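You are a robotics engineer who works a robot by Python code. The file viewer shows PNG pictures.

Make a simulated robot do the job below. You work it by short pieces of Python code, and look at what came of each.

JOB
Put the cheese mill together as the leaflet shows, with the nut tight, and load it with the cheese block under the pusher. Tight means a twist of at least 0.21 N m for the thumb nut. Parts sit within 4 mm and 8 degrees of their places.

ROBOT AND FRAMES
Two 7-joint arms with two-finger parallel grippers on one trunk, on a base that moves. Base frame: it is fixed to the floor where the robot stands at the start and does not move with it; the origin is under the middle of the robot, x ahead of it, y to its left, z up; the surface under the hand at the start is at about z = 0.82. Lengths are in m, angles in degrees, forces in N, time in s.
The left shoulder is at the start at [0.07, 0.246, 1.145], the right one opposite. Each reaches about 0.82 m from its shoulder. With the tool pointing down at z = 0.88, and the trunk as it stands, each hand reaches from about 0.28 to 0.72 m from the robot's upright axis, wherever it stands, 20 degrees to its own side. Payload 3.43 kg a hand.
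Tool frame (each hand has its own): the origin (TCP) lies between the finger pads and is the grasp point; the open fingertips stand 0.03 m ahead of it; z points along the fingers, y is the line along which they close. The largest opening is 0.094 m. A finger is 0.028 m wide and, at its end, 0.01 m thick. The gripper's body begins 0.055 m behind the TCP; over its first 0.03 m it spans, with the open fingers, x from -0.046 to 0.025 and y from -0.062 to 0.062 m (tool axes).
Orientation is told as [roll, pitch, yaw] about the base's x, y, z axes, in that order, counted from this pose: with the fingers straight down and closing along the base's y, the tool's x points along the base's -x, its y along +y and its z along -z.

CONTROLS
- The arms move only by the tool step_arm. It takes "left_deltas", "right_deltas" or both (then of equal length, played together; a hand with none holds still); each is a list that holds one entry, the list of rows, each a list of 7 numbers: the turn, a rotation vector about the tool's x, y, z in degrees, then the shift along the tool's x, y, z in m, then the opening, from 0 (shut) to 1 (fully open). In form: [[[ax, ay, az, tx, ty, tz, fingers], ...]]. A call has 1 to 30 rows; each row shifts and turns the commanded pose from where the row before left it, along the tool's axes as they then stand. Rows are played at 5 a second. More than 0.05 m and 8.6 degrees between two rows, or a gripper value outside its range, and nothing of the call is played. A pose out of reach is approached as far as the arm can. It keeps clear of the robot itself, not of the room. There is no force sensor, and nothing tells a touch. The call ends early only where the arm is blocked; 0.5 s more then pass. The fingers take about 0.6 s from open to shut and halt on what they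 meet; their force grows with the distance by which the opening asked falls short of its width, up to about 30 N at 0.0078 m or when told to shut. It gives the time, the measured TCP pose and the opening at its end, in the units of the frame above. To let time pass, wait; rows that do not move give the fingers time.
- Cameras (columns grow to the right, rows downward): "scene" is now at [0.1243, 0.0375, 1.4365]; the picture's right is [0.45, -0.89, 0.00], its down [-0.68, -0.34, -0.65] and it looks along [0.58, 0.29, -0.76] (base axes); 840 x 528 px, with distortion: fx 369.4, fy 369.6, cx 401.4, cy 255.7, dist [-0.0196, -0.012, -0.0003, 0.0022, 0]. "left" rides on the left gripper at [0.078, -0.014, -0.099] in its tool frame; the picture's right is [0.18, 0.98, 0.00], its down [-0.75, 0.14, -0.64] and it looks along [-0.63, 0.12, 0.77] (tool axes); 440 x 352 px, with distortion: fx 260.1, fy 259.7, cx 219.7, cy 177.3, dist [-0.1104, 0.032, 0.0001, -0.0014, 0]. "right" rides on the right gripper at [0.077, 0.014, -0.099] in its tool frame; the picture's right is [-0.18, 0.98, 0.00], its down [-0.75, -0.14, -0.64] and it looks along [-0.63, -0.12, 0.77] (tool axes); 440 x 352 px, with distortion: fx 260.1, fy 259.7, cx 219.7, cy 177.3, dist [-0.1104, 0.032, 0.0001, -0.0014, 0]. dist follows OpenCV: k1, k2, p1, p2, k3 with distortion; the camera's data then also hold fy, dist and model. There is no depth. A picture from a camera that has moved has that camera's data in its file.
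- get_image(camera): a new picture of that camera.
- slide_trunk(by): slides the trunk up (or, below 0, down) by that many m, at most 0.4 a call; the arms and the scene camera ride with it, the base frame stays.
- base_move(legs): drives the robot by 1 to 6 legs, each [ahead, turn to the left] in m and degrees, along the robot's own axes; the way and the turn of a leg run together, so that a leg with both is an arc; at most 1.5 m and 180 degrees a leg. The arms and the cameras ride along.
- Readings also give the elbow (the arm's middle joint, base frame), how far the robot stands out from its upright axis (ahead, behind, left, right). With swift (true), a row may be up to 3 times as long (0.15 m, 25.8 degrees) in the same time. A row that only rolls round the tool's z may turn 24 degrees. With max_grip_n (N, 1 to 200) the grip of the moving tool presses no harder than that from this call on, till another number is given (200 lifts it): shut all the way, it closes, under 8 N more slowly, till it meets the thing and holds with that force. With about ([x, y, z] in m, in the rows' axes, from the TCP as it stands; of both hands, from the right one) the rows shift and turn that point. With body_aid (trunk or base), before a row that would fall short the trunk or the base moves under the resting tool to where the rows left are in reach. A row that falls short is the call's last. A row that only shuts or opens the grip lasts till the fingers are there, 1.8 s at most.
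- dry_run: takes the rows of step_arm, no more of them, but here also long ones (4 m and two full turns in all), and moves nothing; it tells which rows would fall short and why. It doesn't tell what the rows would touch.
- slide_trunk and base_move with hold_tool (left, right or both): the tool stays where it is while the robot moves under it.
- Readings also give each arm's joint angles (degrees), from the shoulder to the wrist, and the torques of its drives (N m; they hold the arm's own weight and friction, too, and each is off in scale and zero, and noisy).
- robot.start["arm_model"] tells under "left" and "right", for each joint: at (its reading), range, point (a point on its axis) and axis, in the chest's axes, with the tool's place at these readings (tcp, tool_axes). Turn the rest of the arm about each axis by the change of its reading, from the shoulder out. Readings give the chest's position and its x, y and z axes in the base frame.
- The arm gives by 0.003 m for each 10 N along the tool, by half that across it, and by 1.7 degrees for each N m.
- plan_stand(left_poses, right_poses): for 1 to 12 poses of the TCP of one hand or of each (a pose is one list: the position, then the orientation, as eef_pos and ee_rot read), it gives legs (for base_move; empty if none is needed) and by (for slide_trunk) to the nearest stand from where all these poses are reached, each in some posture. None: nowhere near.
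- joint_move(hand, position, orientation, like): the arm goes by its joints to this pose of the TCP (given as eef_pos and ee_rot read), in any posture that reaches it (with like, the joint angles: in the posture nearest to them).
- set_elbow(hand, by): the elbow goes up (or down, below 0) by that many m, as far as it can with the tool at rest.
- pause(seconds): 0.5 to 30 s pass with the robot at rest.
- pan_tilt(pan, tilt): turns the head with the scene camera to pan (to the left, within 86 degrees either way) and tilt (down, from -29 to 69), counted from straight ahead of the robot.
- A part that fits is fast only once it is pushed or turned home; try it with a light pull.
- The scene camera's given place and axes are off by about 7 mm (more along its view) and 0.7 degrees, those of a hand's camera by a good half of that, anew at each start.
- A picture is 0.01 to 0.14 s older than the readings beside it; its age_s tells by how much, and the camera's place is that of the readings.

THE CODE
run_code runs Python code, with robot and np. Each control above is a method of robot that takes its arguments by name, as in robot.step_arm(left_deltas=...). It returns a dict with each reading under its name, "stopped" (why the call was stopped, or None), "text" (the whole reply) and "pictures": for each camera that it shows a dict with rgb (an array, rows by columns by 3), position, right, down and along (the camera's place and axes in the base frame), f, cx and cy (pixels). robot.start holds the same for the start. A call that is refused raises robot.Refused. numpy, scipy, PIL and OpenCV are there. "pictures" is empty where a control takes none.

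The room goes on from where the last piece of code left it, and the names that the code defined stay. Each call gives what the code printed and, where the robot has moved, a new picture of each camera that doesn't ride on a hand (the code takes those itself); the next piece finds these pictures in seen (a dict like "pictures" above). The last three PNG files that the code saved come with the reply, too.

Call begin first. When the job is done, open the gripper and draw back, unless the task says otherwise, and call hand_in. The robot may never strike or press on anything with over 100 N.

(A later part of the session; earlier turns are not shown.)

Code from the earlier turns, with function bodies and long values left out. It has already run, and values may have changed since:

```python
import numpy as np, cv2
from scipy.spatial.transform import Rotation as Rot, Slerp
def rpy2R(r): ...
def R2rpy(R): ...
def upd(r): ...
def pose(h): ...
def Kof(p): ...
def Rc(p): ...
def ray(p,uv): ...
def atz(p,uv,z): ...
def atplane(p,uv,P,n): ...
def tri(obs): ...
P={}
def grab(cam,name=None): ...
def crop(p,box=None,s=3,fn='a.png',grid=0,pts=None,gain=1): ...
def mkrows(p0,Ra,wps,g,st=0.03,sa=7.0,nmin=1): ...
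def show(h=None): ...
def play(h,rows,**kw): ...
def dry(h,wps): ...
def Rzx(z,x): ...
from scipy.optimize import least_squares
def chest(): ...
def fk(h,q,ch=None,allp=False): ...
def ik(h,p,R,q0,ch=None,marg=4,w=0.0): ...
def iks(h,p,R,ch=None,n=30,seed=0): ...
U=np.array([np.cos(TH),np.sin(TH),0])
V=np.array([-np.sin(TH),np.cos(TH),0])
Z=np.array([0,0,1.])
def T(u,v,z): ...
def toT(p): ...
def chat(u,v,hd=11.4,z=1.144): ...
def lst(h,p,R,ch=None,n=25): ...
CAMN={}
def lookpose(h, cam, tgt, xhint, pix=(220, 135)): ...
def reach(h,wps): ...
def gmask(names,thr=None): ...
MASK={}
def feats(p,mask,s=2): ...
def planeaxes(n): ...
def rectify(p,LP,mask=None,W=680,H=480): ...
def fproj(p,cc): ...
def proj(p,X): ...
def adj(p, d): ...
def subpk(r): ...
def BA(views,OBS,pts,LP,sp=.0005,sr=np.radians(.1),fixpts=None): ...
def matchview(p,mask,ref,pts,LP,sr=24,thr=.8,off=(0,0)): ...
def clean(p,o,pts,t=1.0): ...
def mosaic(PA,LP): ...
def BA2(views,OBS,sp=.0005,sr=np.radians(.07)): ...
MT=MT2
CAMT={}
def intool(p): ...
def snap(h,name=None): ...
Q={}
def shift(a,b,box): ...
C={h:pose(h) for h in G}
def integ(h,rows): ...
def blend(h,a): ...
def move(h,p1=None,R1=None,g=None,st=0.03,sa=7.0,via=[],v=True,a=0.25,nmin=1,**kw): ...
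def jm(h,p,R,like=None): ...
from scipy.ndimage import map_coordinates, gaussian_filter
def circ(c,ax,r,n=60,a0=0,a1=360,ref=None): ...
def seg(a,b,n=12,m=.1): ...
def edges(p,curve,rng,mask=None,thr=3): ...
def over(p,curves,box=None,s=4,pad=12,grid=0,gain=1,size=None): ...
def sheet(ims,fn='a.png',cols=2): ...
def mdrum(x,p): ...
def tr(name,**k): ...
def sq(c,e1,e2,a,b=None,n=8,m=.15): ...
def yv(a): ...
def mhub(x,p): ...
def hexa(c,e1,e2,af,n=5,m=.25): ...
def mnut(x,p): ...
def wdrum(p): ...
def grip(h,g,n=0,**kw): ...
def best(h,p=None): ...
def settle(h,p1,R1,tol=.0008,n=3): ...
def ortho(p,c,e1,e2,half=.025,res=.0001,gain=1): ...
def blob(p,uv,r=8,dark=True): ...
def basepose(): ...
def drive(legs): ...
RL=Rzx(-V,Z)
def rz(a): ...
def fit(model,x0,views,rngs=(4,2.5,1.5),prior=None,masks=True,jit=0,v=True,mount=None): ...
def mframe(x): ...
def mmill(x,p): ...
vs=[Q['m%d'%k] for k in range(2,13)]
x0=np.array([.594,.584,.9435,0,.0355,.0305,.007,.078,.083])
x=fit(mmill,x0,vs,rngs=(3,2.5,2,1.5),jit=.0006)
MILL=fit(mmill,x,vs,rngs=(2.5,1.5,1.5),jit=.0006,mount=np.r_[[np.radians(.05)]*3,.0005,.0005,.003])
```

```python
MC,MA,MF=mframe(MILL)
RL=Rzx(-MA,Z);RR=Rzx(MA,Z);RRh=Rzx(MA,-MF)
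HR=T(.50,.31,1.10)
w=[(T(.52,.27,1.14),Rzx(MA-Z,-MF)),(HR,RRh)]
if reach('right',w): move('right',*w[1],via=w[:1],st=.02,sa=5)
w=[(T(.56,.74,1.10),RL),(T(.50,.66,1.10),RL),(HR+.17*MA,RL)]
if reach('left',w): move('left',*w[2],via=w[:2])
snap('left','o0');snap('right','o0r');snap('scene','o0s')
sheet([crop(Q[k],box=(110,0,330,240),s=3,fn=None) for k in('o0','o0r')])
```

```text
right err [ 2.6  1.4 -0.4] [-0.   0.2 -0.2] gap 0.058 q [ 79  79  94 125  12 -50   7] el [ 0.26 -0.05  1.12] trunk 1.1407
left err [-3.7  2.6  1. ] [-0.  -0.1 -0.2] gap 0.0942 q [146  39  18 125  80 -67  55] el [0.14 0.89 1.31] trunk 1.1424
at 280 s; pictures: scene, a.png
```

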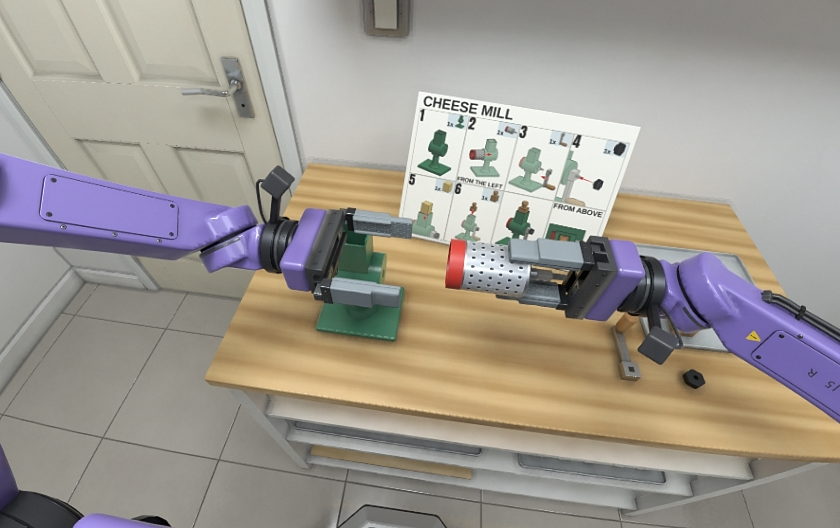

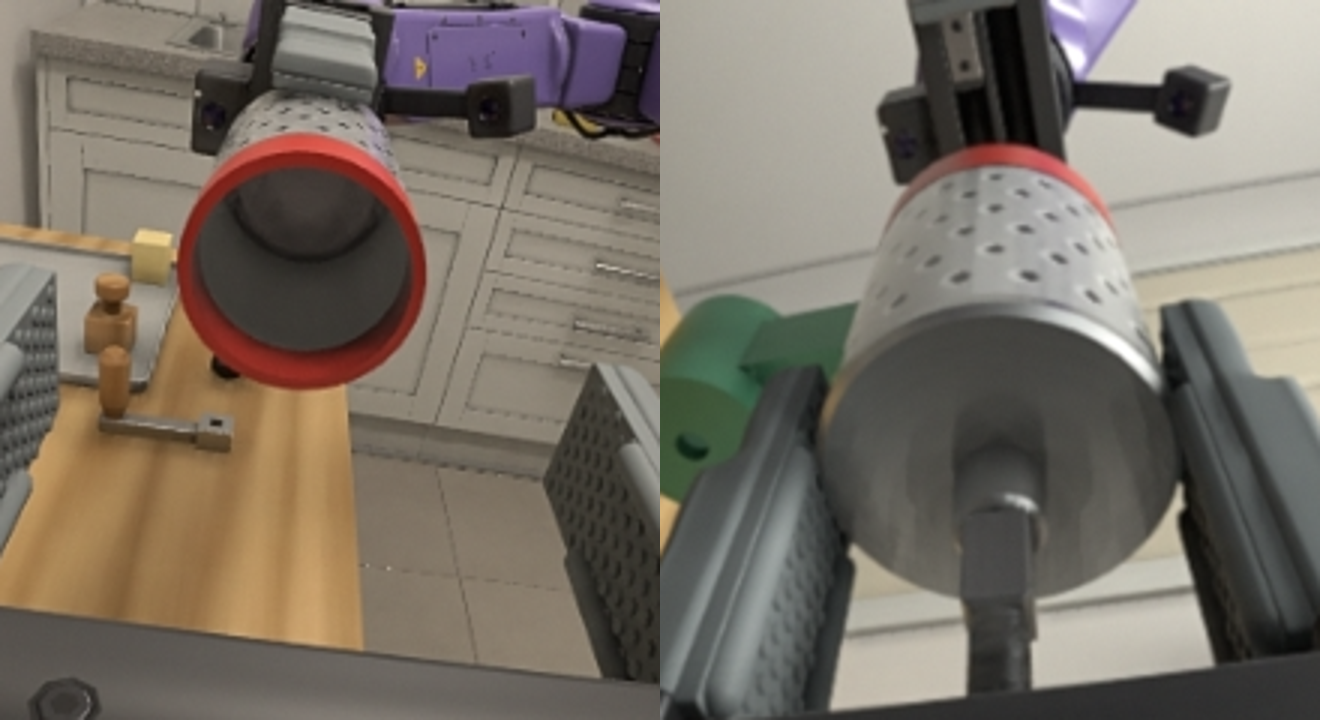

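```python
for i,a in enumerate((60,-60,0)):
    move('left',HR+.15*MA,RL@rz(a),sa=8);snap('left','o%d'%(i+1))
def mrim(x,p):
    c=x[:3];d=p['position']-c
    return [circ(c,MA,x[3],30,80,280,ref=d),circ(c,MA,x[4],30,-80,80,ref=d)]
pr,Rr_=best('right');x0=np.r_[pr+.093*Rr_[:,2],.0295,.025];print(x0)
vs=[Q['o%d'%i] for i in range(4)]
RIM=fit(mrim,x0,vs,rngs=(5,3,2,1.5),jit=.0006);print('in right tool',Rr_.T@(RIM[:3]-pr))
sheet([over(p,mrim(RIM,p),size=130,s=4) for p in fit.cams])
t=intool(Q['dh1']);t2=intool(Q['o0r'])
sheet([ortho(k,[0,0,-.026],np.array([0,-1.,0]),np.array([1.,0,0]),half=.0125,res=.00004,gain=1.1) for k in (t,t2)],'b.png')
```

```text
left err [-0.5 -1.2  0.1] [ 0.  -0.2  0.1] gap 0.0942 q [142  39  23 125  80 -62  -8] el [0.15 0.89 1.31] trunk 1.1412
left err [-1.  -0.2 -1.7] [ 0.1 -0.4  0.1] gap 0.0942 q [144  35  20 125  86 -66 111] el [0.16 0.87 1.32] trunk 1.1402
left err [ 0.7 -0.5  0.7] [ 0.1 -0.  -0. ] gap 0.0942 q [144  36  22 124  83 -65  52] el [0.16 0.88 1.32] trunk 1.1413
[0.41487613 0.49568826 1.09950467 0.0295     0.025     ]
n 207 med 0.07 x [0.4121 0.501  1.1001 0.0282 0.0283] sd [0.0003 0.001  0.0004 0.0002 0.0002]
in right tool [0.00176093 0.0006175  0.09876598]
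at 288 s; pictures: scene, a.png, b.png
```

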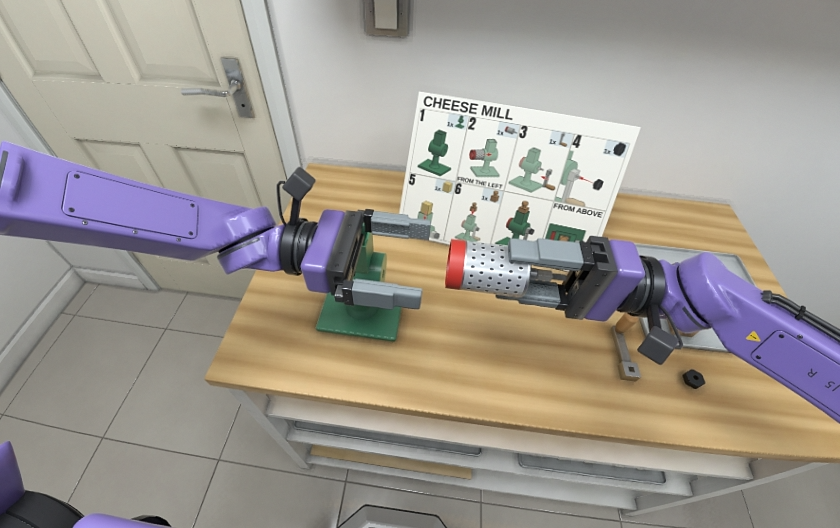

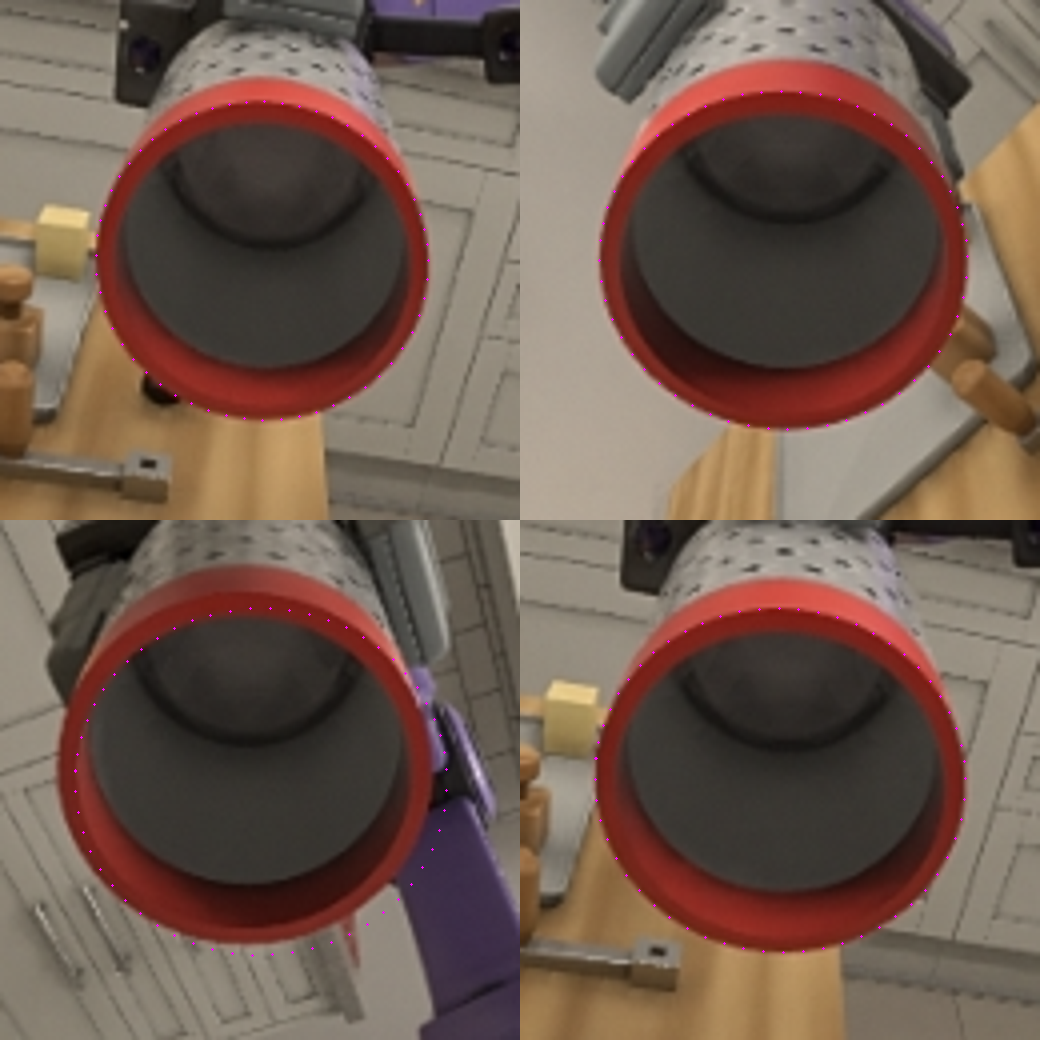

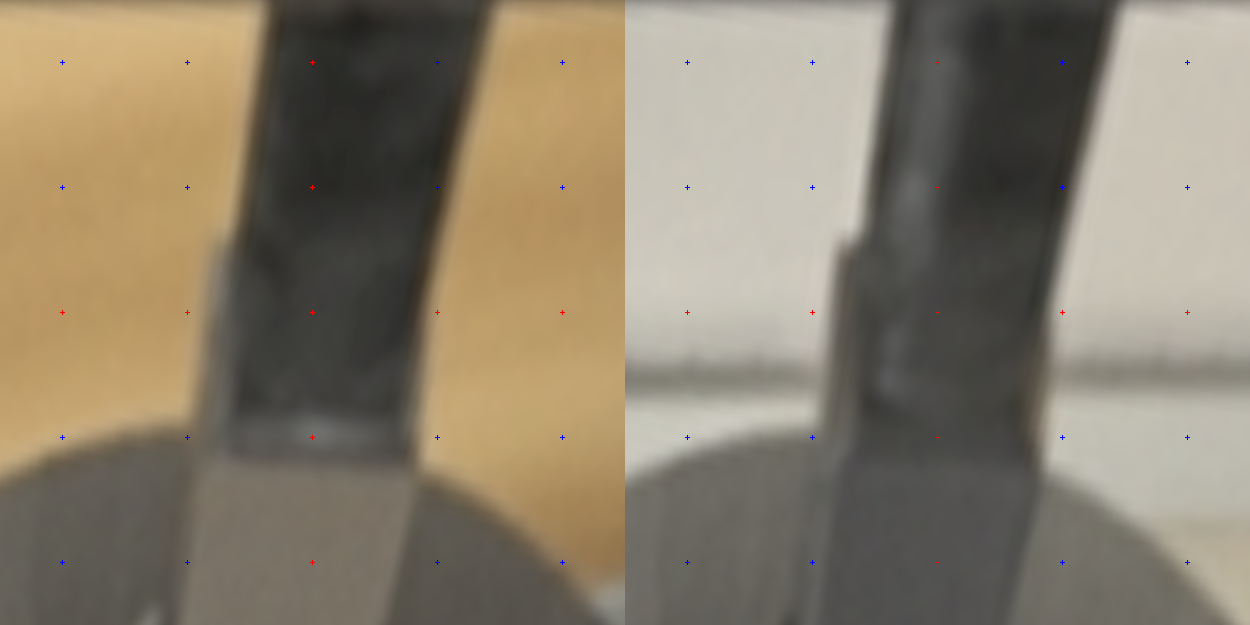

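```python
def mrim(x,p):
    c=x[:3];d=p['position']-c
    return [circ(c,MA,x[3],48,ref=d)]
x0=np.r_[pr+.094*Rr_[:,2]+.001*Rr_[:,0],.029]
RIM=fit(mrim,x0,vs,rngs=(5,3,2,1.5),jit=.0006);print('in right tool',Rr_.T@(RIM[:3]-pr))
sheet([over(p,mrim(RIM,p),size=130,s=4) for p in fit.cams])
for p,q in zip(vs,fit.cams): print((q['position']-p['position']).round(4), (p['tool'][0]-p['tool_read'][0]).round(4))
```

```text
n 190 med 0.06 x [0.4134 0.4975 1.0985 0.029 ] sd [0.0003 0.001  0.0004 0.0002]
in right tool [ 0.00113081 -0.00103592  0.09503659]
[-0.0005 -0.0006  0.0005] [ 0.0014  0.0012 -0.0023]
[-0.0003  0.0003  0.0005] [-0.0006  0.0007 -0.0015]
[-0.     -0.0003 -0.0003] [-0.0002  0.0007 -0.0005]
[ 0.0009  0.0006 -0.0007] [-0.002   0.0007 -0.0013]
at 288 s; pictures: a.png
```

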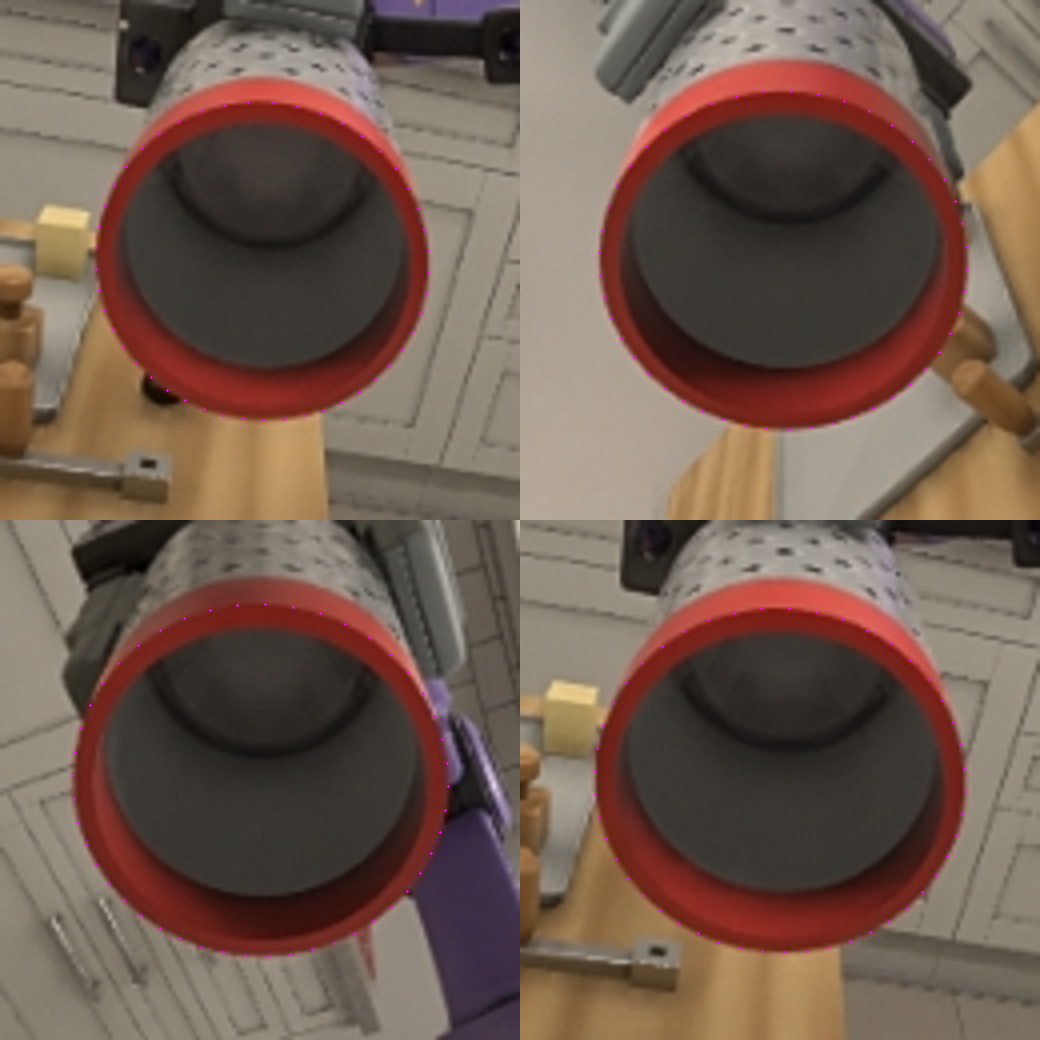

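```python
EZ=np.array([0,0,1.]);EX=np.array([1.,0,0]);EY=np.array([0,1.,0])
def rim_in_tool(p,guess,nomask=False):
    t=intool(p);t['hand']='left'
    m=lambda x,p:[circ(x,EZ,.029,20,-65,65,ref=EX),circ(x,EZ,.029,20,115,245,ref=EX)] if nomask else [circ(x,EZ,.029,48,ref=EX)]
    x=fit(m,guess,[t],rngs=(5,3,2,1.5),masks=not nomask,v=False);return x,over(t,m(x,t),size=150,s=4)
tgt=np.array([0,0,.0185])
for z in (.035,.0185,.0185):
    p=snap('left');tp,tR=p['tool'];g=tR.T@(RIM[:3]-tp);x,im=rim_in_tool(p,g);print('rim',x.round(4))
    d=x-np.array([0,0,z])
    if np.linalg.norm(d)>.0008: move('left',C['left'][0]+RL@d,RL,st=.01,a=0)
p=snap('left');tp,tR=p['tool'];x,im=rim_in_tool(p,tR.T@(RIM[:3]-tp));print(x)
sheet([im,crop(snap('scene'),box=(380,200,540,340),s=4,fn=None)])
```

```text
rim [-0.0002 -0.0021  0.0551]
left err [-1.1  0.5  1.5] [ 0.1  0.  -0.2] gap 0.0942 q [141  34  25 124  85 -63  50] el [0.17 0.88 1.32] trunk 1.1413
rim [-0.0009  0.0003  0.0366]
left err [-0.   0.7 -0.6] [ 0.1  0.1 -0. ] gap 0.0942 q [139  33  28 123  88 -60  48] el [0.18 0.87 1.32] trunk 1.1413
rim [ 0.0012 -0.      0.0176]
left err [ 0.2 -0.4 -0.6] [0.2 0.1 0.1] gap 0.0942 q [139  33  28 123  87 -60  48] el [0.18 0.87 1.32] trunk 1.1413
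[0.0004771  0.00003957 0.01835378]
at 290 s; pictures: scene, a.png
```

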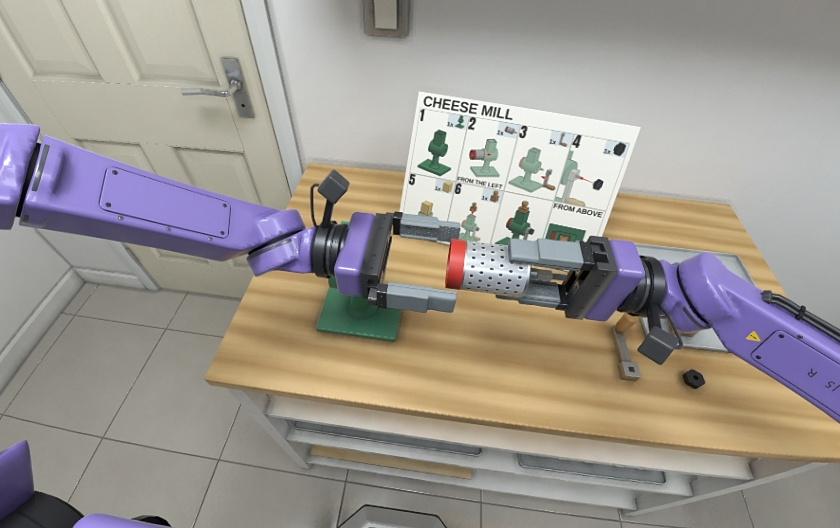

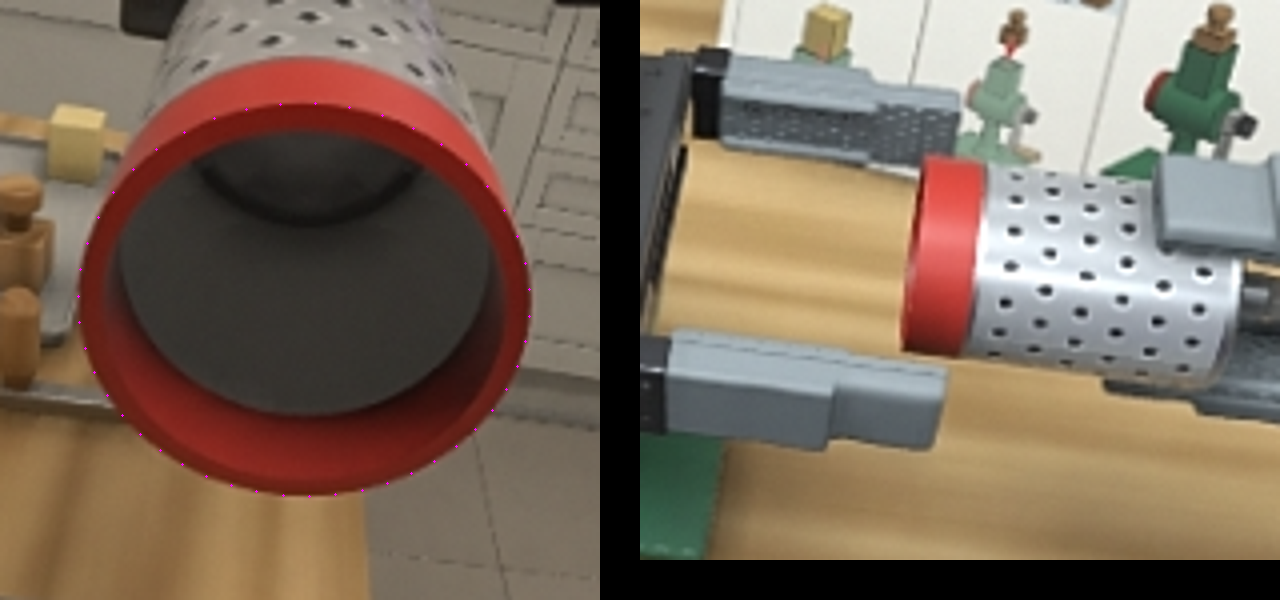

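```python
move('left',C['left'][0]+RL@[0,0,.0015],RL,a=0)
x,_=rim_in_tool(snap('left'),x);print(x)
grip('left',0,max_grip_n=200);a=snap('left','g0')
grip('right',.66);b=snap('left','g1');rb=snap('right','g1r')
for p in(a,b): print(rim_in_tool(p,x,True)[0])
sheet([crop(a,box=(120,40,320,220),s=3,fn=None),crop(b,box=(120,40,320,220),s=3,fn=None),crop(rb,box=(120,40,320,240),s=3,fn=None),crop(snap('scene'),box=(380,200,540,340),s=4,fn=None)])
```

```text
left err [-0.   0.3  1. ] [ 0.1  0.1 -0. ] gap 0.0942 q [139  33  28 123  87 -60  48] el [0.18 0.87 1.32] trunk 1.1413
[-0.00116621 -0.00050936  0.01733678]
left gap 0.0577 
right gap 0.0623 
[-0.00139154  0.00061566  0.01741679]
[-0.00138787  0.00062741  0.01741549]
at 293 s; pictures: scene, a.png
```

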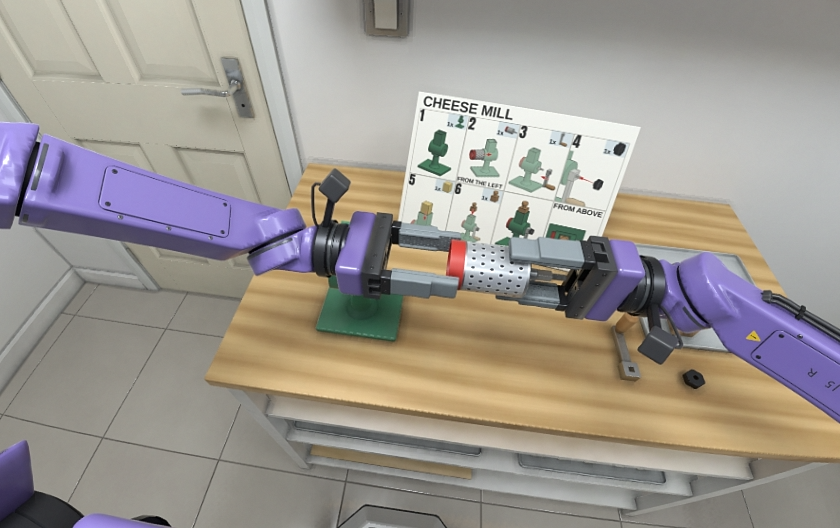

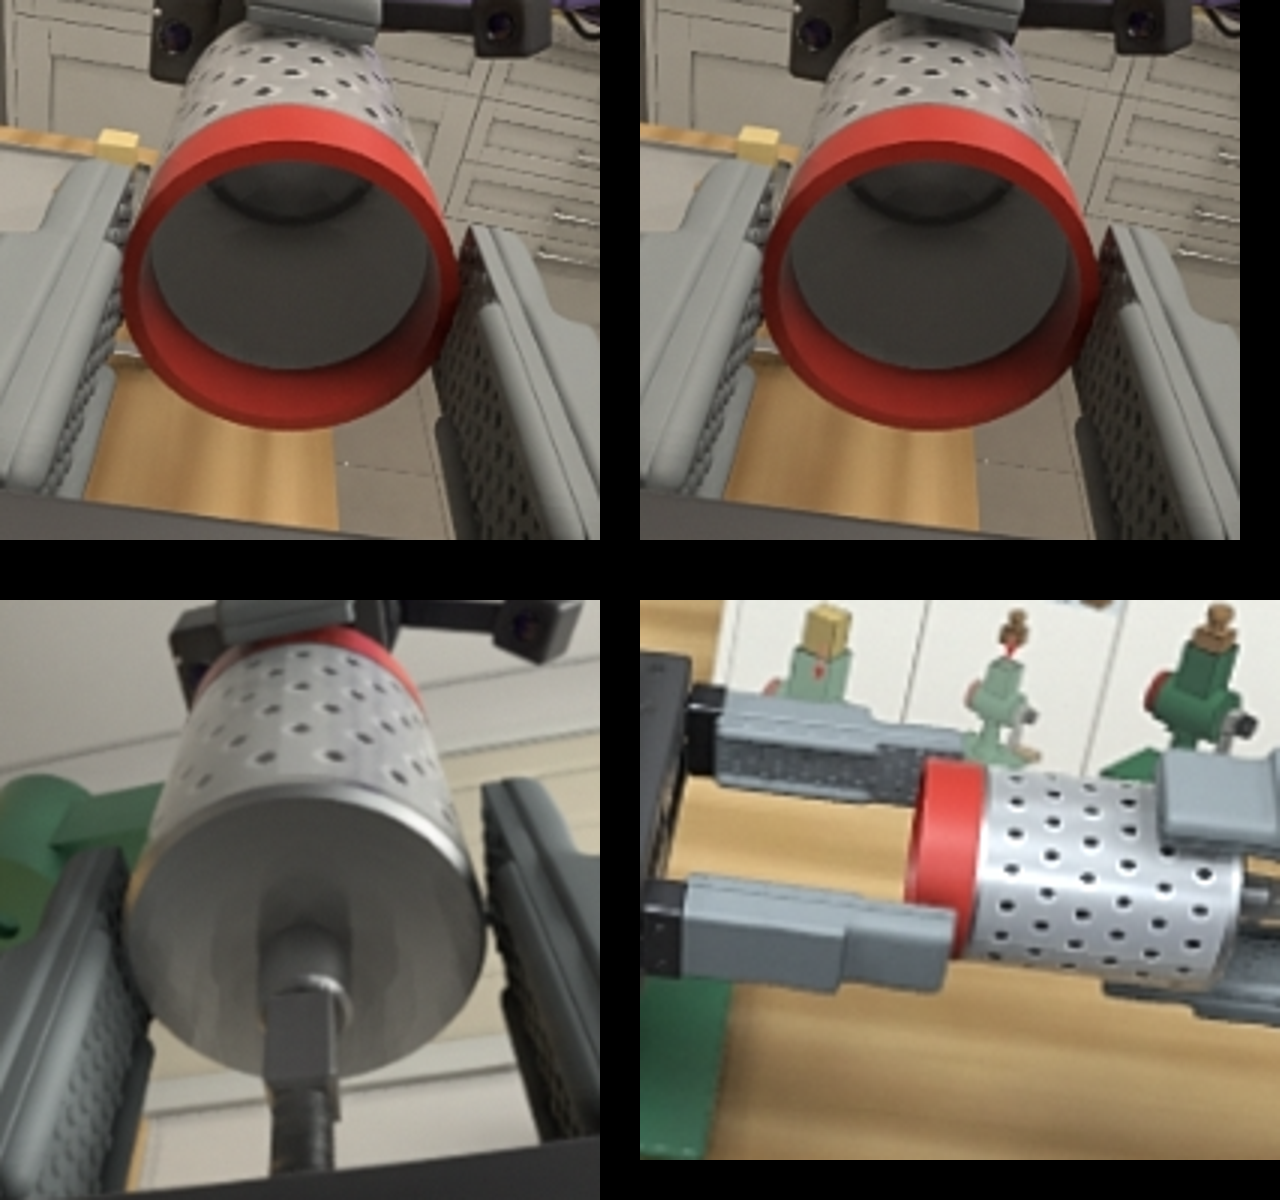

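```python
grip('right',1);r=upd(robot.pause(seconds=2));print(rim_in_tool(snap('left'),x,True)[0])
DRIM=x.copy();names=[]
for i,(b,a) in enumerate([(.04,0),(.04,-45),(.04,-90),(.04,-135),(.04,-170),(.10,-170),(.10,-90),(.10,0),(.18,0),(.18,-90)]):
    w=[(HR-b*MA,RRh@rz(a))]
    if i==0: print((RRh@rz(-90))[:,0].round(2))
    if reach('right',w): move('right',*w[0],st=.02,sa=8);snap('right','e%d'%i);names.append('e%d'%i)
print(rim_in_tool(snap('left'),x,True)[0])
sheet([crop(Q[k],box=(140,20,300,220),s=2,fn=None) for k in names],cols=4)
```

```text
right gap 0.0937 
[-0.00137944  0.00062534  0.01740124]
[-0. -0. -1.]
right err [-0.5  0.5  0.2] [-0.1 -0.2 -0.1] gap 0.0937 q [ 79  85  94 124  15 -58   9] el [ 0.24 -0.06  1.13] trunk 1.1413
right err [ 2.8 -0.5 -0.5] [ 0.  -0.1 -0. ] gap 0.0937 q [ 79  84  94 123  15 -58 -36] el [ 0.24 -0.06  1.13] trunk 1.1413
right err [ 0.9  0.1 -0.3] [ 0.1  0.  -0. ] gap 0.0937 q [ 77  84  96 123  15 -58 -81] el [ 0.23 -0.06  1.13] trunk 1.1412
right err [ 1.2 -2.2 -0.5] [0.2 0.3 0.2] gap 0.0937 q [  77   84   96  123   15  -59 -126] el [ 0.24 -0.06  1.13] trunk 1.1412
right err [1.  0.  0.3] [ 0.2 -0.1  0.3] gap 0.0937 q [  76   84   97  123   15  -59 -161] el [ 0.24 -0.06  1.13] trunk 1.1412
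right err [ 0.7  1.7 -0.3] [0.3 0.2 0.1] gap 0.0937 q [  77   90   96  119   20  -71 -158] el [ 0.21 -0.07  1.14] trunk 1.1412
right err [0.9 0.2 0.8] [-0.2 -0.  -0. ] gap 0.0937 q [ 81  91  92 119  20 -71 -77] el [ 0.21 -0.07  1.14] trunk 1.1412
right err [ 1.3  0.2 -0.6] [ 0.1  0.  -0. ] gap 0.0937 q [ 84  91  89 119  20 -71  13] el [ 0.2  -0.07  1.14] trunk 1.1412
right err [-0.7  0.8  0.2] [ 0.1  0.  -0.1] gap 0.0937 q [ 85  96  88 110  26 -89  19] el [ 0.19 -0.08  1.14] trunk 1.1412
right err [-0.7  0.3 -0.2] [-0.   0.1 -0.1] gap 0.0937 q [ 93  96  80 110  25 -89 -71] el [ 0.19 -0.08  1.14] trunk 1.1455
[-0.00131817  0.00061639  0.01729391]
at 314 s; pictures: scene, a.png
```

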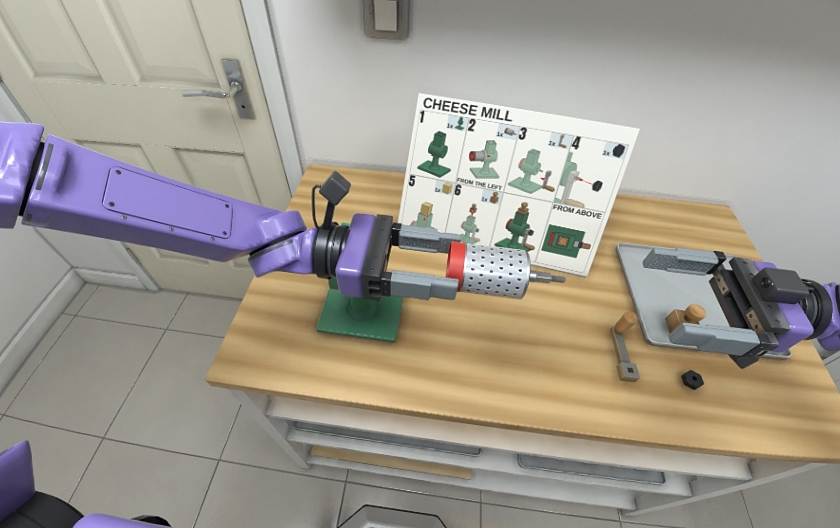

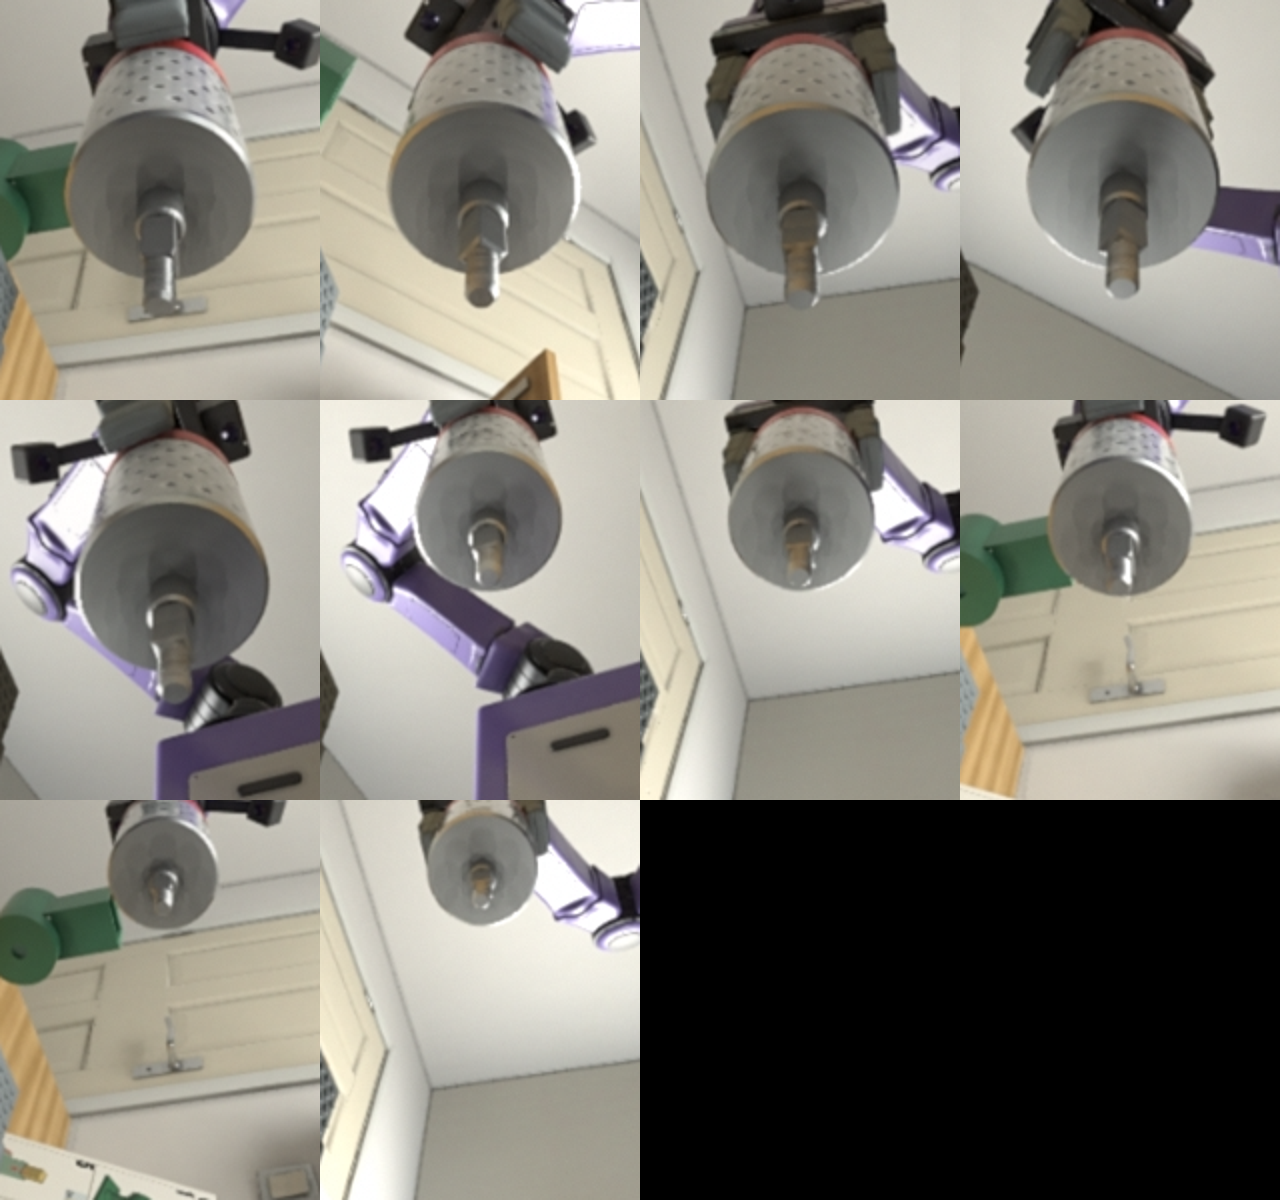

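```python
def mend(x,p):
    c=x[:3];d=p['position']-c
    return [circ(c,MA,x[3],40,85,275,ref=d)]
pl_,Rl_=best('left');x0=np.r_[pl_+Rl_@[-.001,0,.0174+.0905],.0285]
vs=[Q[k] for k in names]
E1=fit(mend,x0,vs,rngs=(5,3,2,1.5),jit=.0006);print(Rl_.T@(E1[:3]-pl_))
E2=fit(mend,E1,vs,rngs=(3,2,1.5),jit=.0006,mount=np.r_[[np.radians(.05)]*3,.0005,.0005,.004]);print(Rl_.T@(E2[:3]-pl_))
sheet([over(p,mend(E2,p)+[circ(E2[:3]-.046*MA,MA,.003,12)],size=130,s=3) for p in fit.cams[:9]],cols=3)
```

```text
n 373 med 0.23 x [0.43   0.4103 1.0982 0.0287] sd [0.0002 0.0005 0.0002 0.0001]
[-0.00123054 -0.00078322  0.10434083]
n 376 med 0.23 x [0.4298 0.4099 1.0984 0.0286] sd [0.0003 0.001  0.0002 0.0002]
 mount [-0.01  0.03  0.02] [0.5 0.  0.7] [0.2 0.5 1. ]
[-0.00102089 -0.00052225  0.10476174]
at 314 s; pictures: a.png
```

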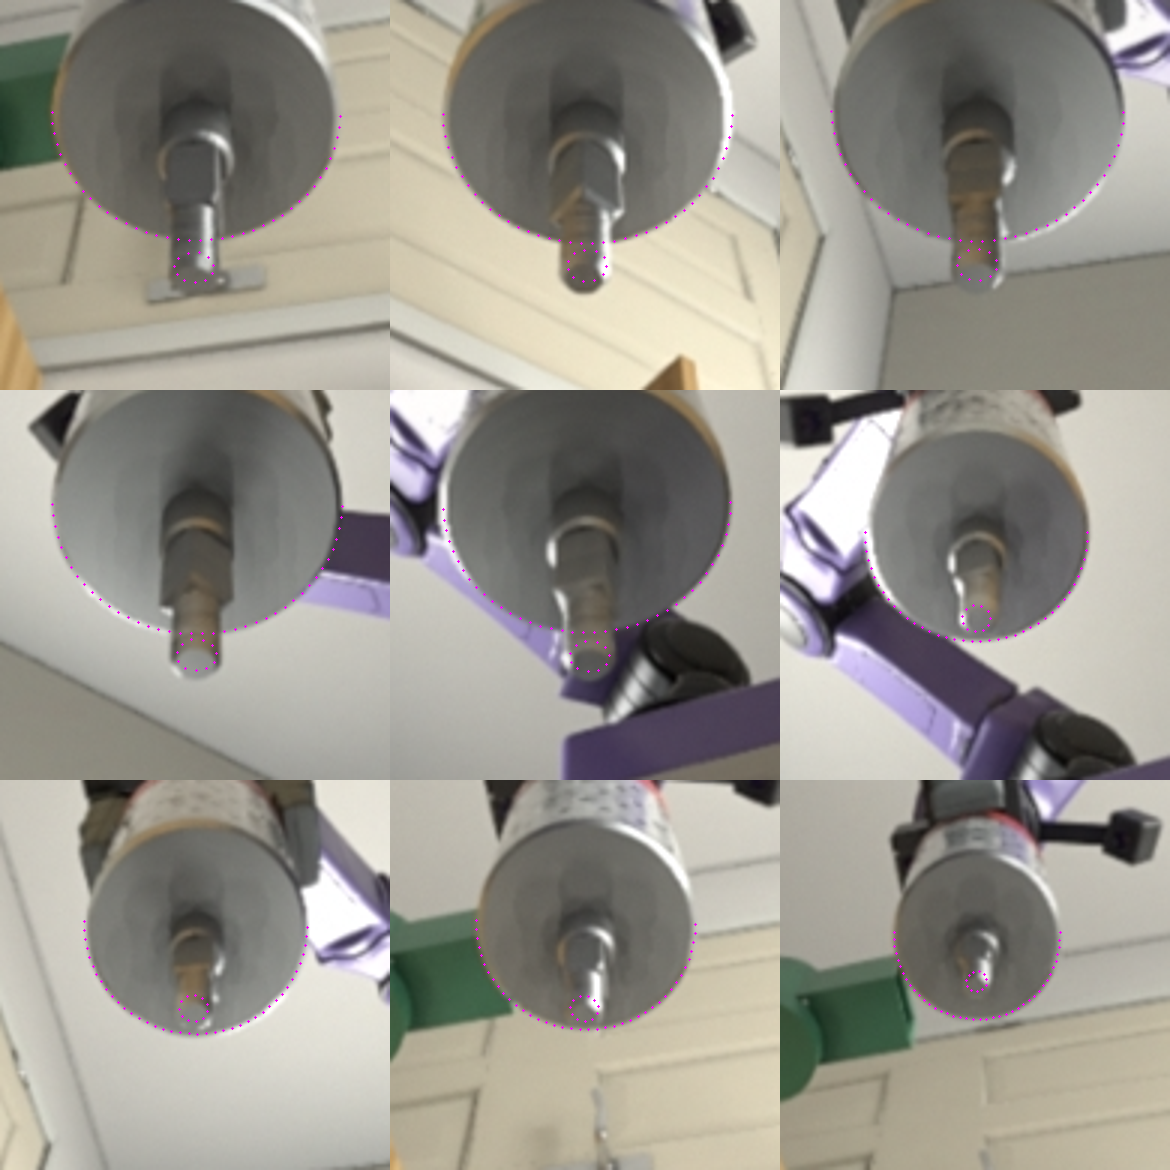

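```python
MT['right']=MT['right']+np.r_[0,0,0,.0003,0,.0012]
q=dict(P['cr0']);q['position']=np.array([.0775,.0144,-.0987]);q['right'],q['down'],q['along']=CAMN['right'][1].T;CAMT['right']=adj(q,MT['right'])
DOFF=np.array([-.0012,0,0])
def Lp(depth): # TCP of left with drum end face 'depth' inside the housing
    return MC+(0.107-depth)*MA-RL@DOFF
w=[(T(.51,.76,1.10),RL),(T(.597,.76,1.05),RL),(Lp(-.06),RL)]
if reach('left',w): move('left',*w[-1],via=w[:-1],st=.02)
w=[(HR-.12*MA,RRh),(HR-.05*MA,RR),(MC-.19*MA+[0,0,.06],RR),(MC-.17*MA,RR)]
if reach('right',w): move('right',*w[-1],via=w[:-1],st=.025,sa=8)
snap('left','i0');snap('right','i0r');print(rim_in_tool(Q['i0'],DRIM,True)[0])
sheet([crop(Q[k],box=(110,0,330,220),s=3,fn=None) for k in('i0','i0r')])
```

```text
left err [0.7 1.9 0.7] [-0.  -0.   0.2] gap 0.0577 q [ 106   49   18   67   79 -120   84] el [0.18 0.93 1.17] trunk 1.1456
right err [ 0.3 -1.8 -0.6] [-0.3 -0.1  0.1] gap 0.0937 q [ 74  45  78  94  25 -48  69] el [0.37 0.07 1.08] trunk 1.1392
[-0.00128409  0.00059536  0.01718585]
at 329 s; pictures: scene, a.png
```

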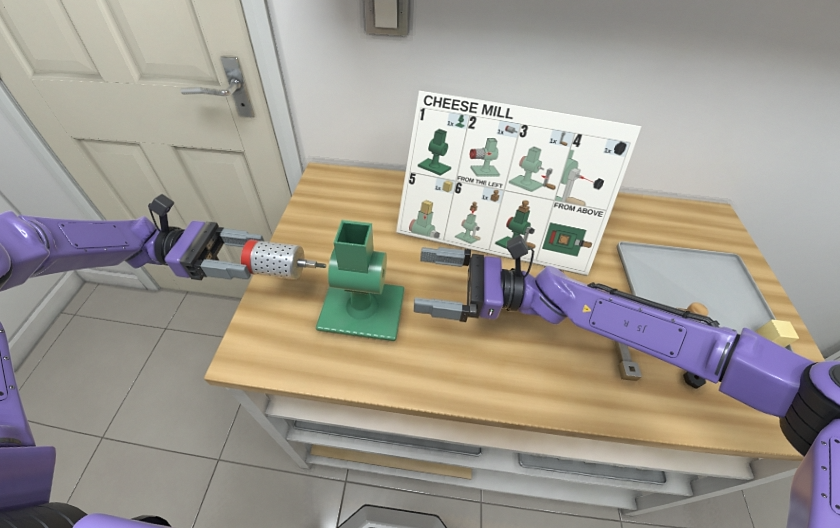

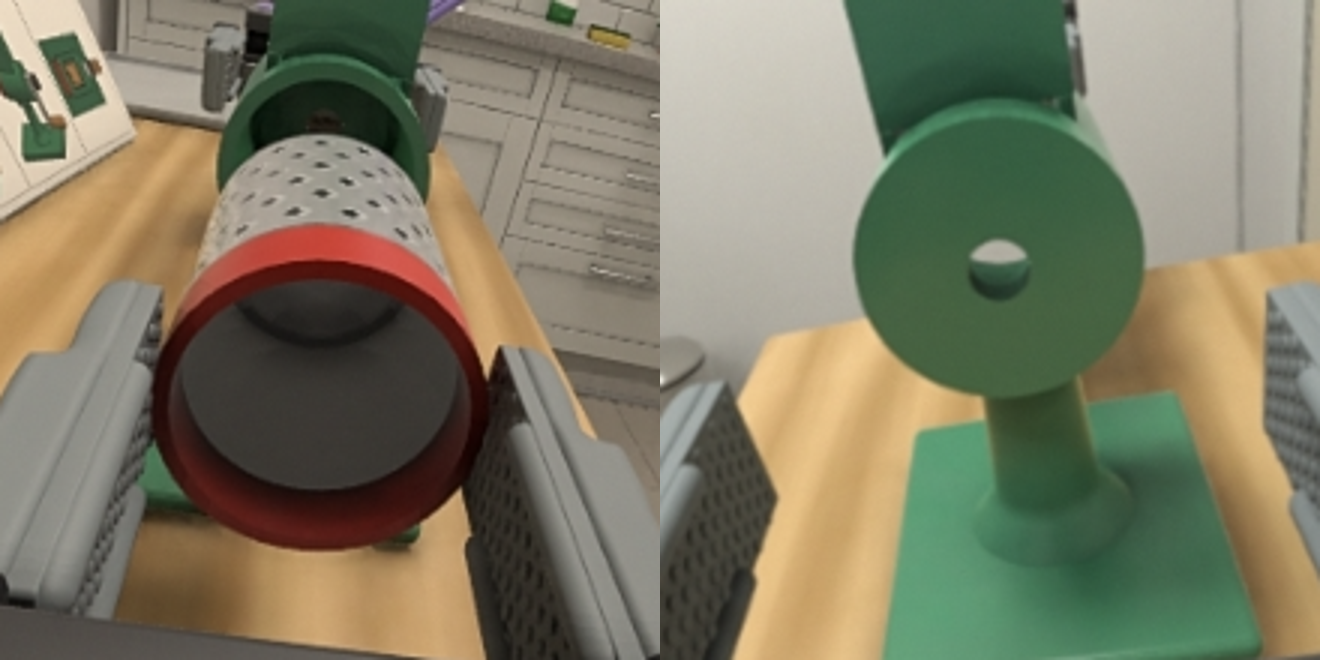

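```python
print('holes',shift(Q['g1'],Q['i0'],(200,54,238,72)),'ring',shift(Q['g1'],Q['i0'],(195,102,240,122)))
def mright(x,p):
    c=x[:3];d=p['position']-c
    return [circ(c,MA,.035,40,60,300,ref=d),circ(c,MA,x[3],24,ref=d)]
def mill_in_right(p,g=None):
    x=fit(mright,np.r_[MC-.083*MA if g is None else g,.0075],[p],rngs=(5,3,2,1.5),v=False);return x
MR=mill_in_right(Q['i0r']);print(MR,np.array([MF,MA,Z])@(MR[:3]-MC))
def mleft(x,p):
    c=x[:3];d=p['position']-c
    return [circ(c,MA,.035,16,55,115,ref=d),circ(c,MA,.035,16,245,305,ref=d),circ(c,MA,.030,30,-85,85,ref=d)]
def mill_in_left(p):
    return fit(mleft,MC,[p],rngs=(3,2,1.5),v=False,prior=np.array([.01,.01,.01]))
ML=mill_in_left(Q['i0']);print(np.array([MF,MA,Z])@(ML-MC))
def wd(p,x=DRIM):
    tp,tR=p['tool'];return [circ(tp+tR@(DOFF+[0,0,.104]),tR[:,2],.029,20,-70,70,ref=tR[:,0])]
sheet([over(Q['i0'],mleft(ML,Q['i0'])+wd(Q['i0']),size=90,s=7),over(Q['i0r'],mright(MR,Q['i0r']),size=120,s=5)])
```

```text
holes [0.02708435 0.26294708] ring [-0.07441711  0.4549408 ]
[0.48502116 0.60768814 0.94215842 0.00757164] [ 0.00082547 -0.08253035 -0.00158173]
[-0.00059116 -0.00075097  0.00003588]
at 329 s; pictures: a.png
```

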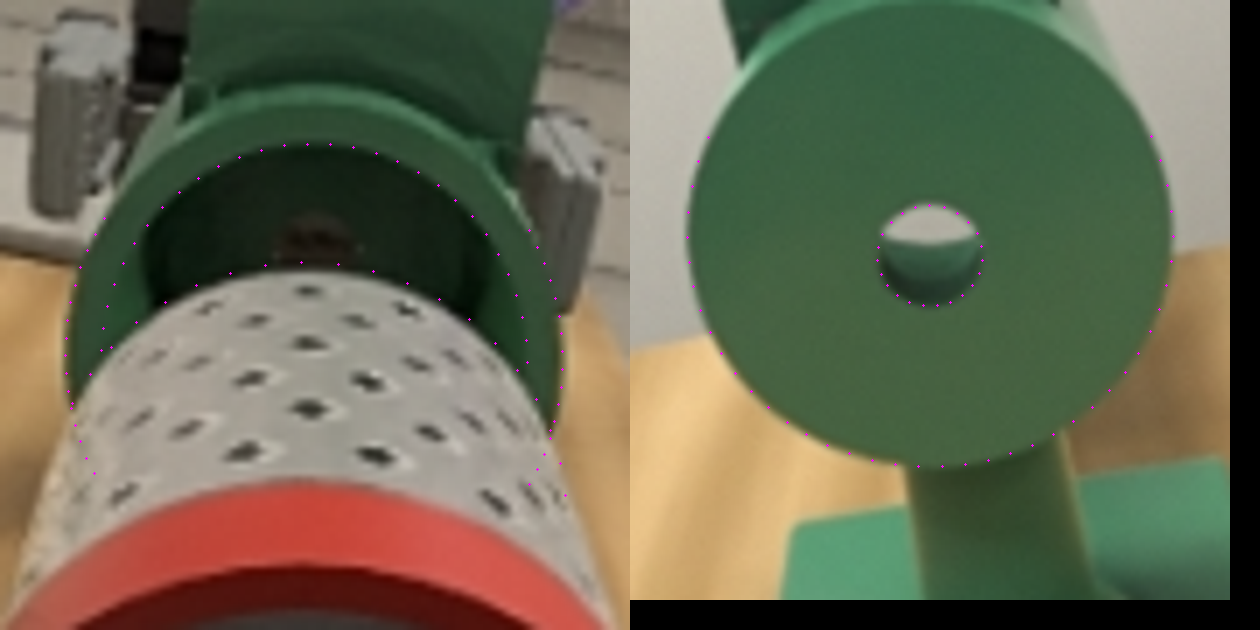

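```python
RLd=RL@Rot.from_euler('y',0.4,degrees=True).as_matrix()
print(RLd@np.array([-.0006,0,.087])/.087, -MA)
DEND=np.array([-.0019,0.0,.107])
def drum_err(p):
    ML=mill_in_left(p);tp,tR=p['tool'];e=tp+tR@DEND-ML
    return np.array([MF,MA,Z])@e,ML   # forward, left(out), up
move('left',MC+.006*MA-RLd@DEND,RLd,st=.015)
for i in range(3):
    p=snap('left');e,ML=drum_err(p);print((e*1e3).round(1))
    if np.hypot(e[0],e[2])<.0005: break
    move('left',C['left'][0]-.8*(e[0]*MF+e[2]*Z),RLd,a=0,v=False)
p=snap('left');e,ML=drum_err(p);print((e*1e3).round(1))
DOFF=np.array([-.0019,0,0])
sheet([over(p,mleft(ML,p)+wd(p),size=110,s=6),crop(snap('scene'),box=(260,200,420,340),s=4,fn=None)])
```

```text
[ 0.17944248 -0.98379264  0.00008488] [ 0.17943822 -0.98376924 -0.        ]
left err [ 0.2 -1.7  1.2] [ 0.1 -0.   0.2] gap 0.0577 q [ 111   45   15   77   78 -109   75] el [0.19 0.93 1.19] trunk 1.1392
[0.5 1.9 2.2]
[-0.9  6.3 -1.3]
[ 0.3  5.7 -1.2]
[-0.1  6.3  0.1]
at 332 s; pictures: scene, a.png
```

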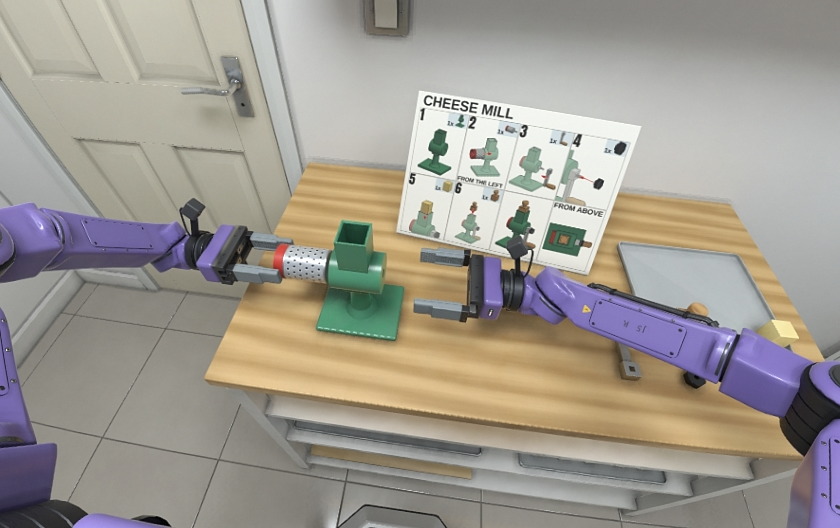

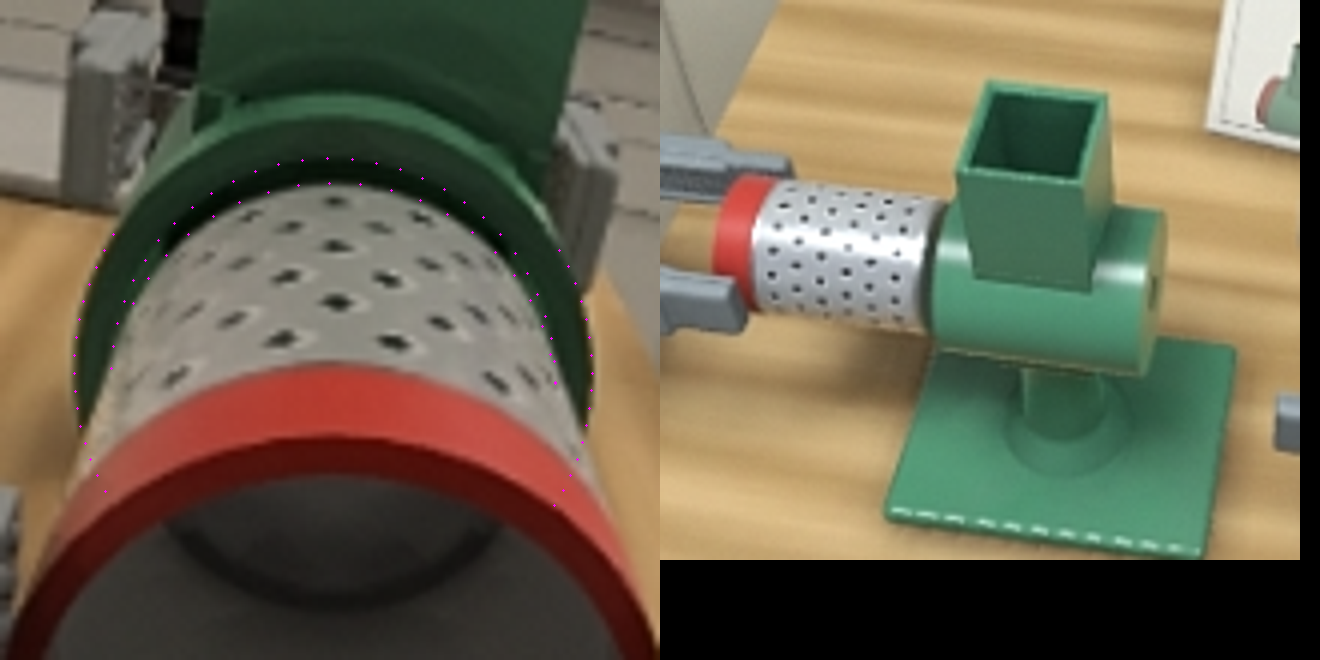

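```python
def AX(v): return (np.array([MF,MA,Z])@np.array(v)*1e3).round(1)
r0=snap('right');s0=snap('scene')
def millmove():
    r=snap('right');s=snap('scene')
    a=shift(r0,r,(165,25,280,100));b=shift(r0,r,(190,130,310,200));c=shift(s0,s,(330,215,378,255));d=shift(s0,s,(410,100,520,200))
    return (a-b).round(2),(c-d).round(2),r
for i in range(7):
    move('left',C['left'][0]-.004*MA,RLd,a=0,v=False,st=.002)
    p=snap('left');e,ML=drum_err(p);m=millmove();print('end',(e*1e3).round(1),'lag',AX(best('left',p)[0]-C['left'][0]),'mill',m[0],m[1])
    if abs(m[0]).max()>.8 or abs(m[1]).max()>.7: break
sheet([over(p,mleft(ML,p),size=110,s=6),crop(m[2],box=(160,20,290,150),s=5,fn=None)])
```

```text
end [ 0.4 -0.7  1.8] lag [-0.8 -0.1 -0.1] mill [0.07 0.19] [ 0.02 -0.01]
end [ 0.3 -4.1  1.3] lag [ 0.8 -0.2  0.1] mill [0.09 0.18] [ 0.05 -0.04]
end [ 0.6 -6.7  0.8] lag [-0.2 -0.5 -0.4] mill [-0.04 -0.57] [0.01 0.03]
end [ -0.1 -11.3   1.1] lag [-1.3  0.3 -0.1] mill [ 0.03 -0.67] [ 0.08 -0.02]
end [  0.  -13.9   0.9] lag [ 0.2 -0.1  1. ] mill [-0.02 -0.84] [ 0.04 -0.01]
at 336 s; pictures: scene, a.png
```

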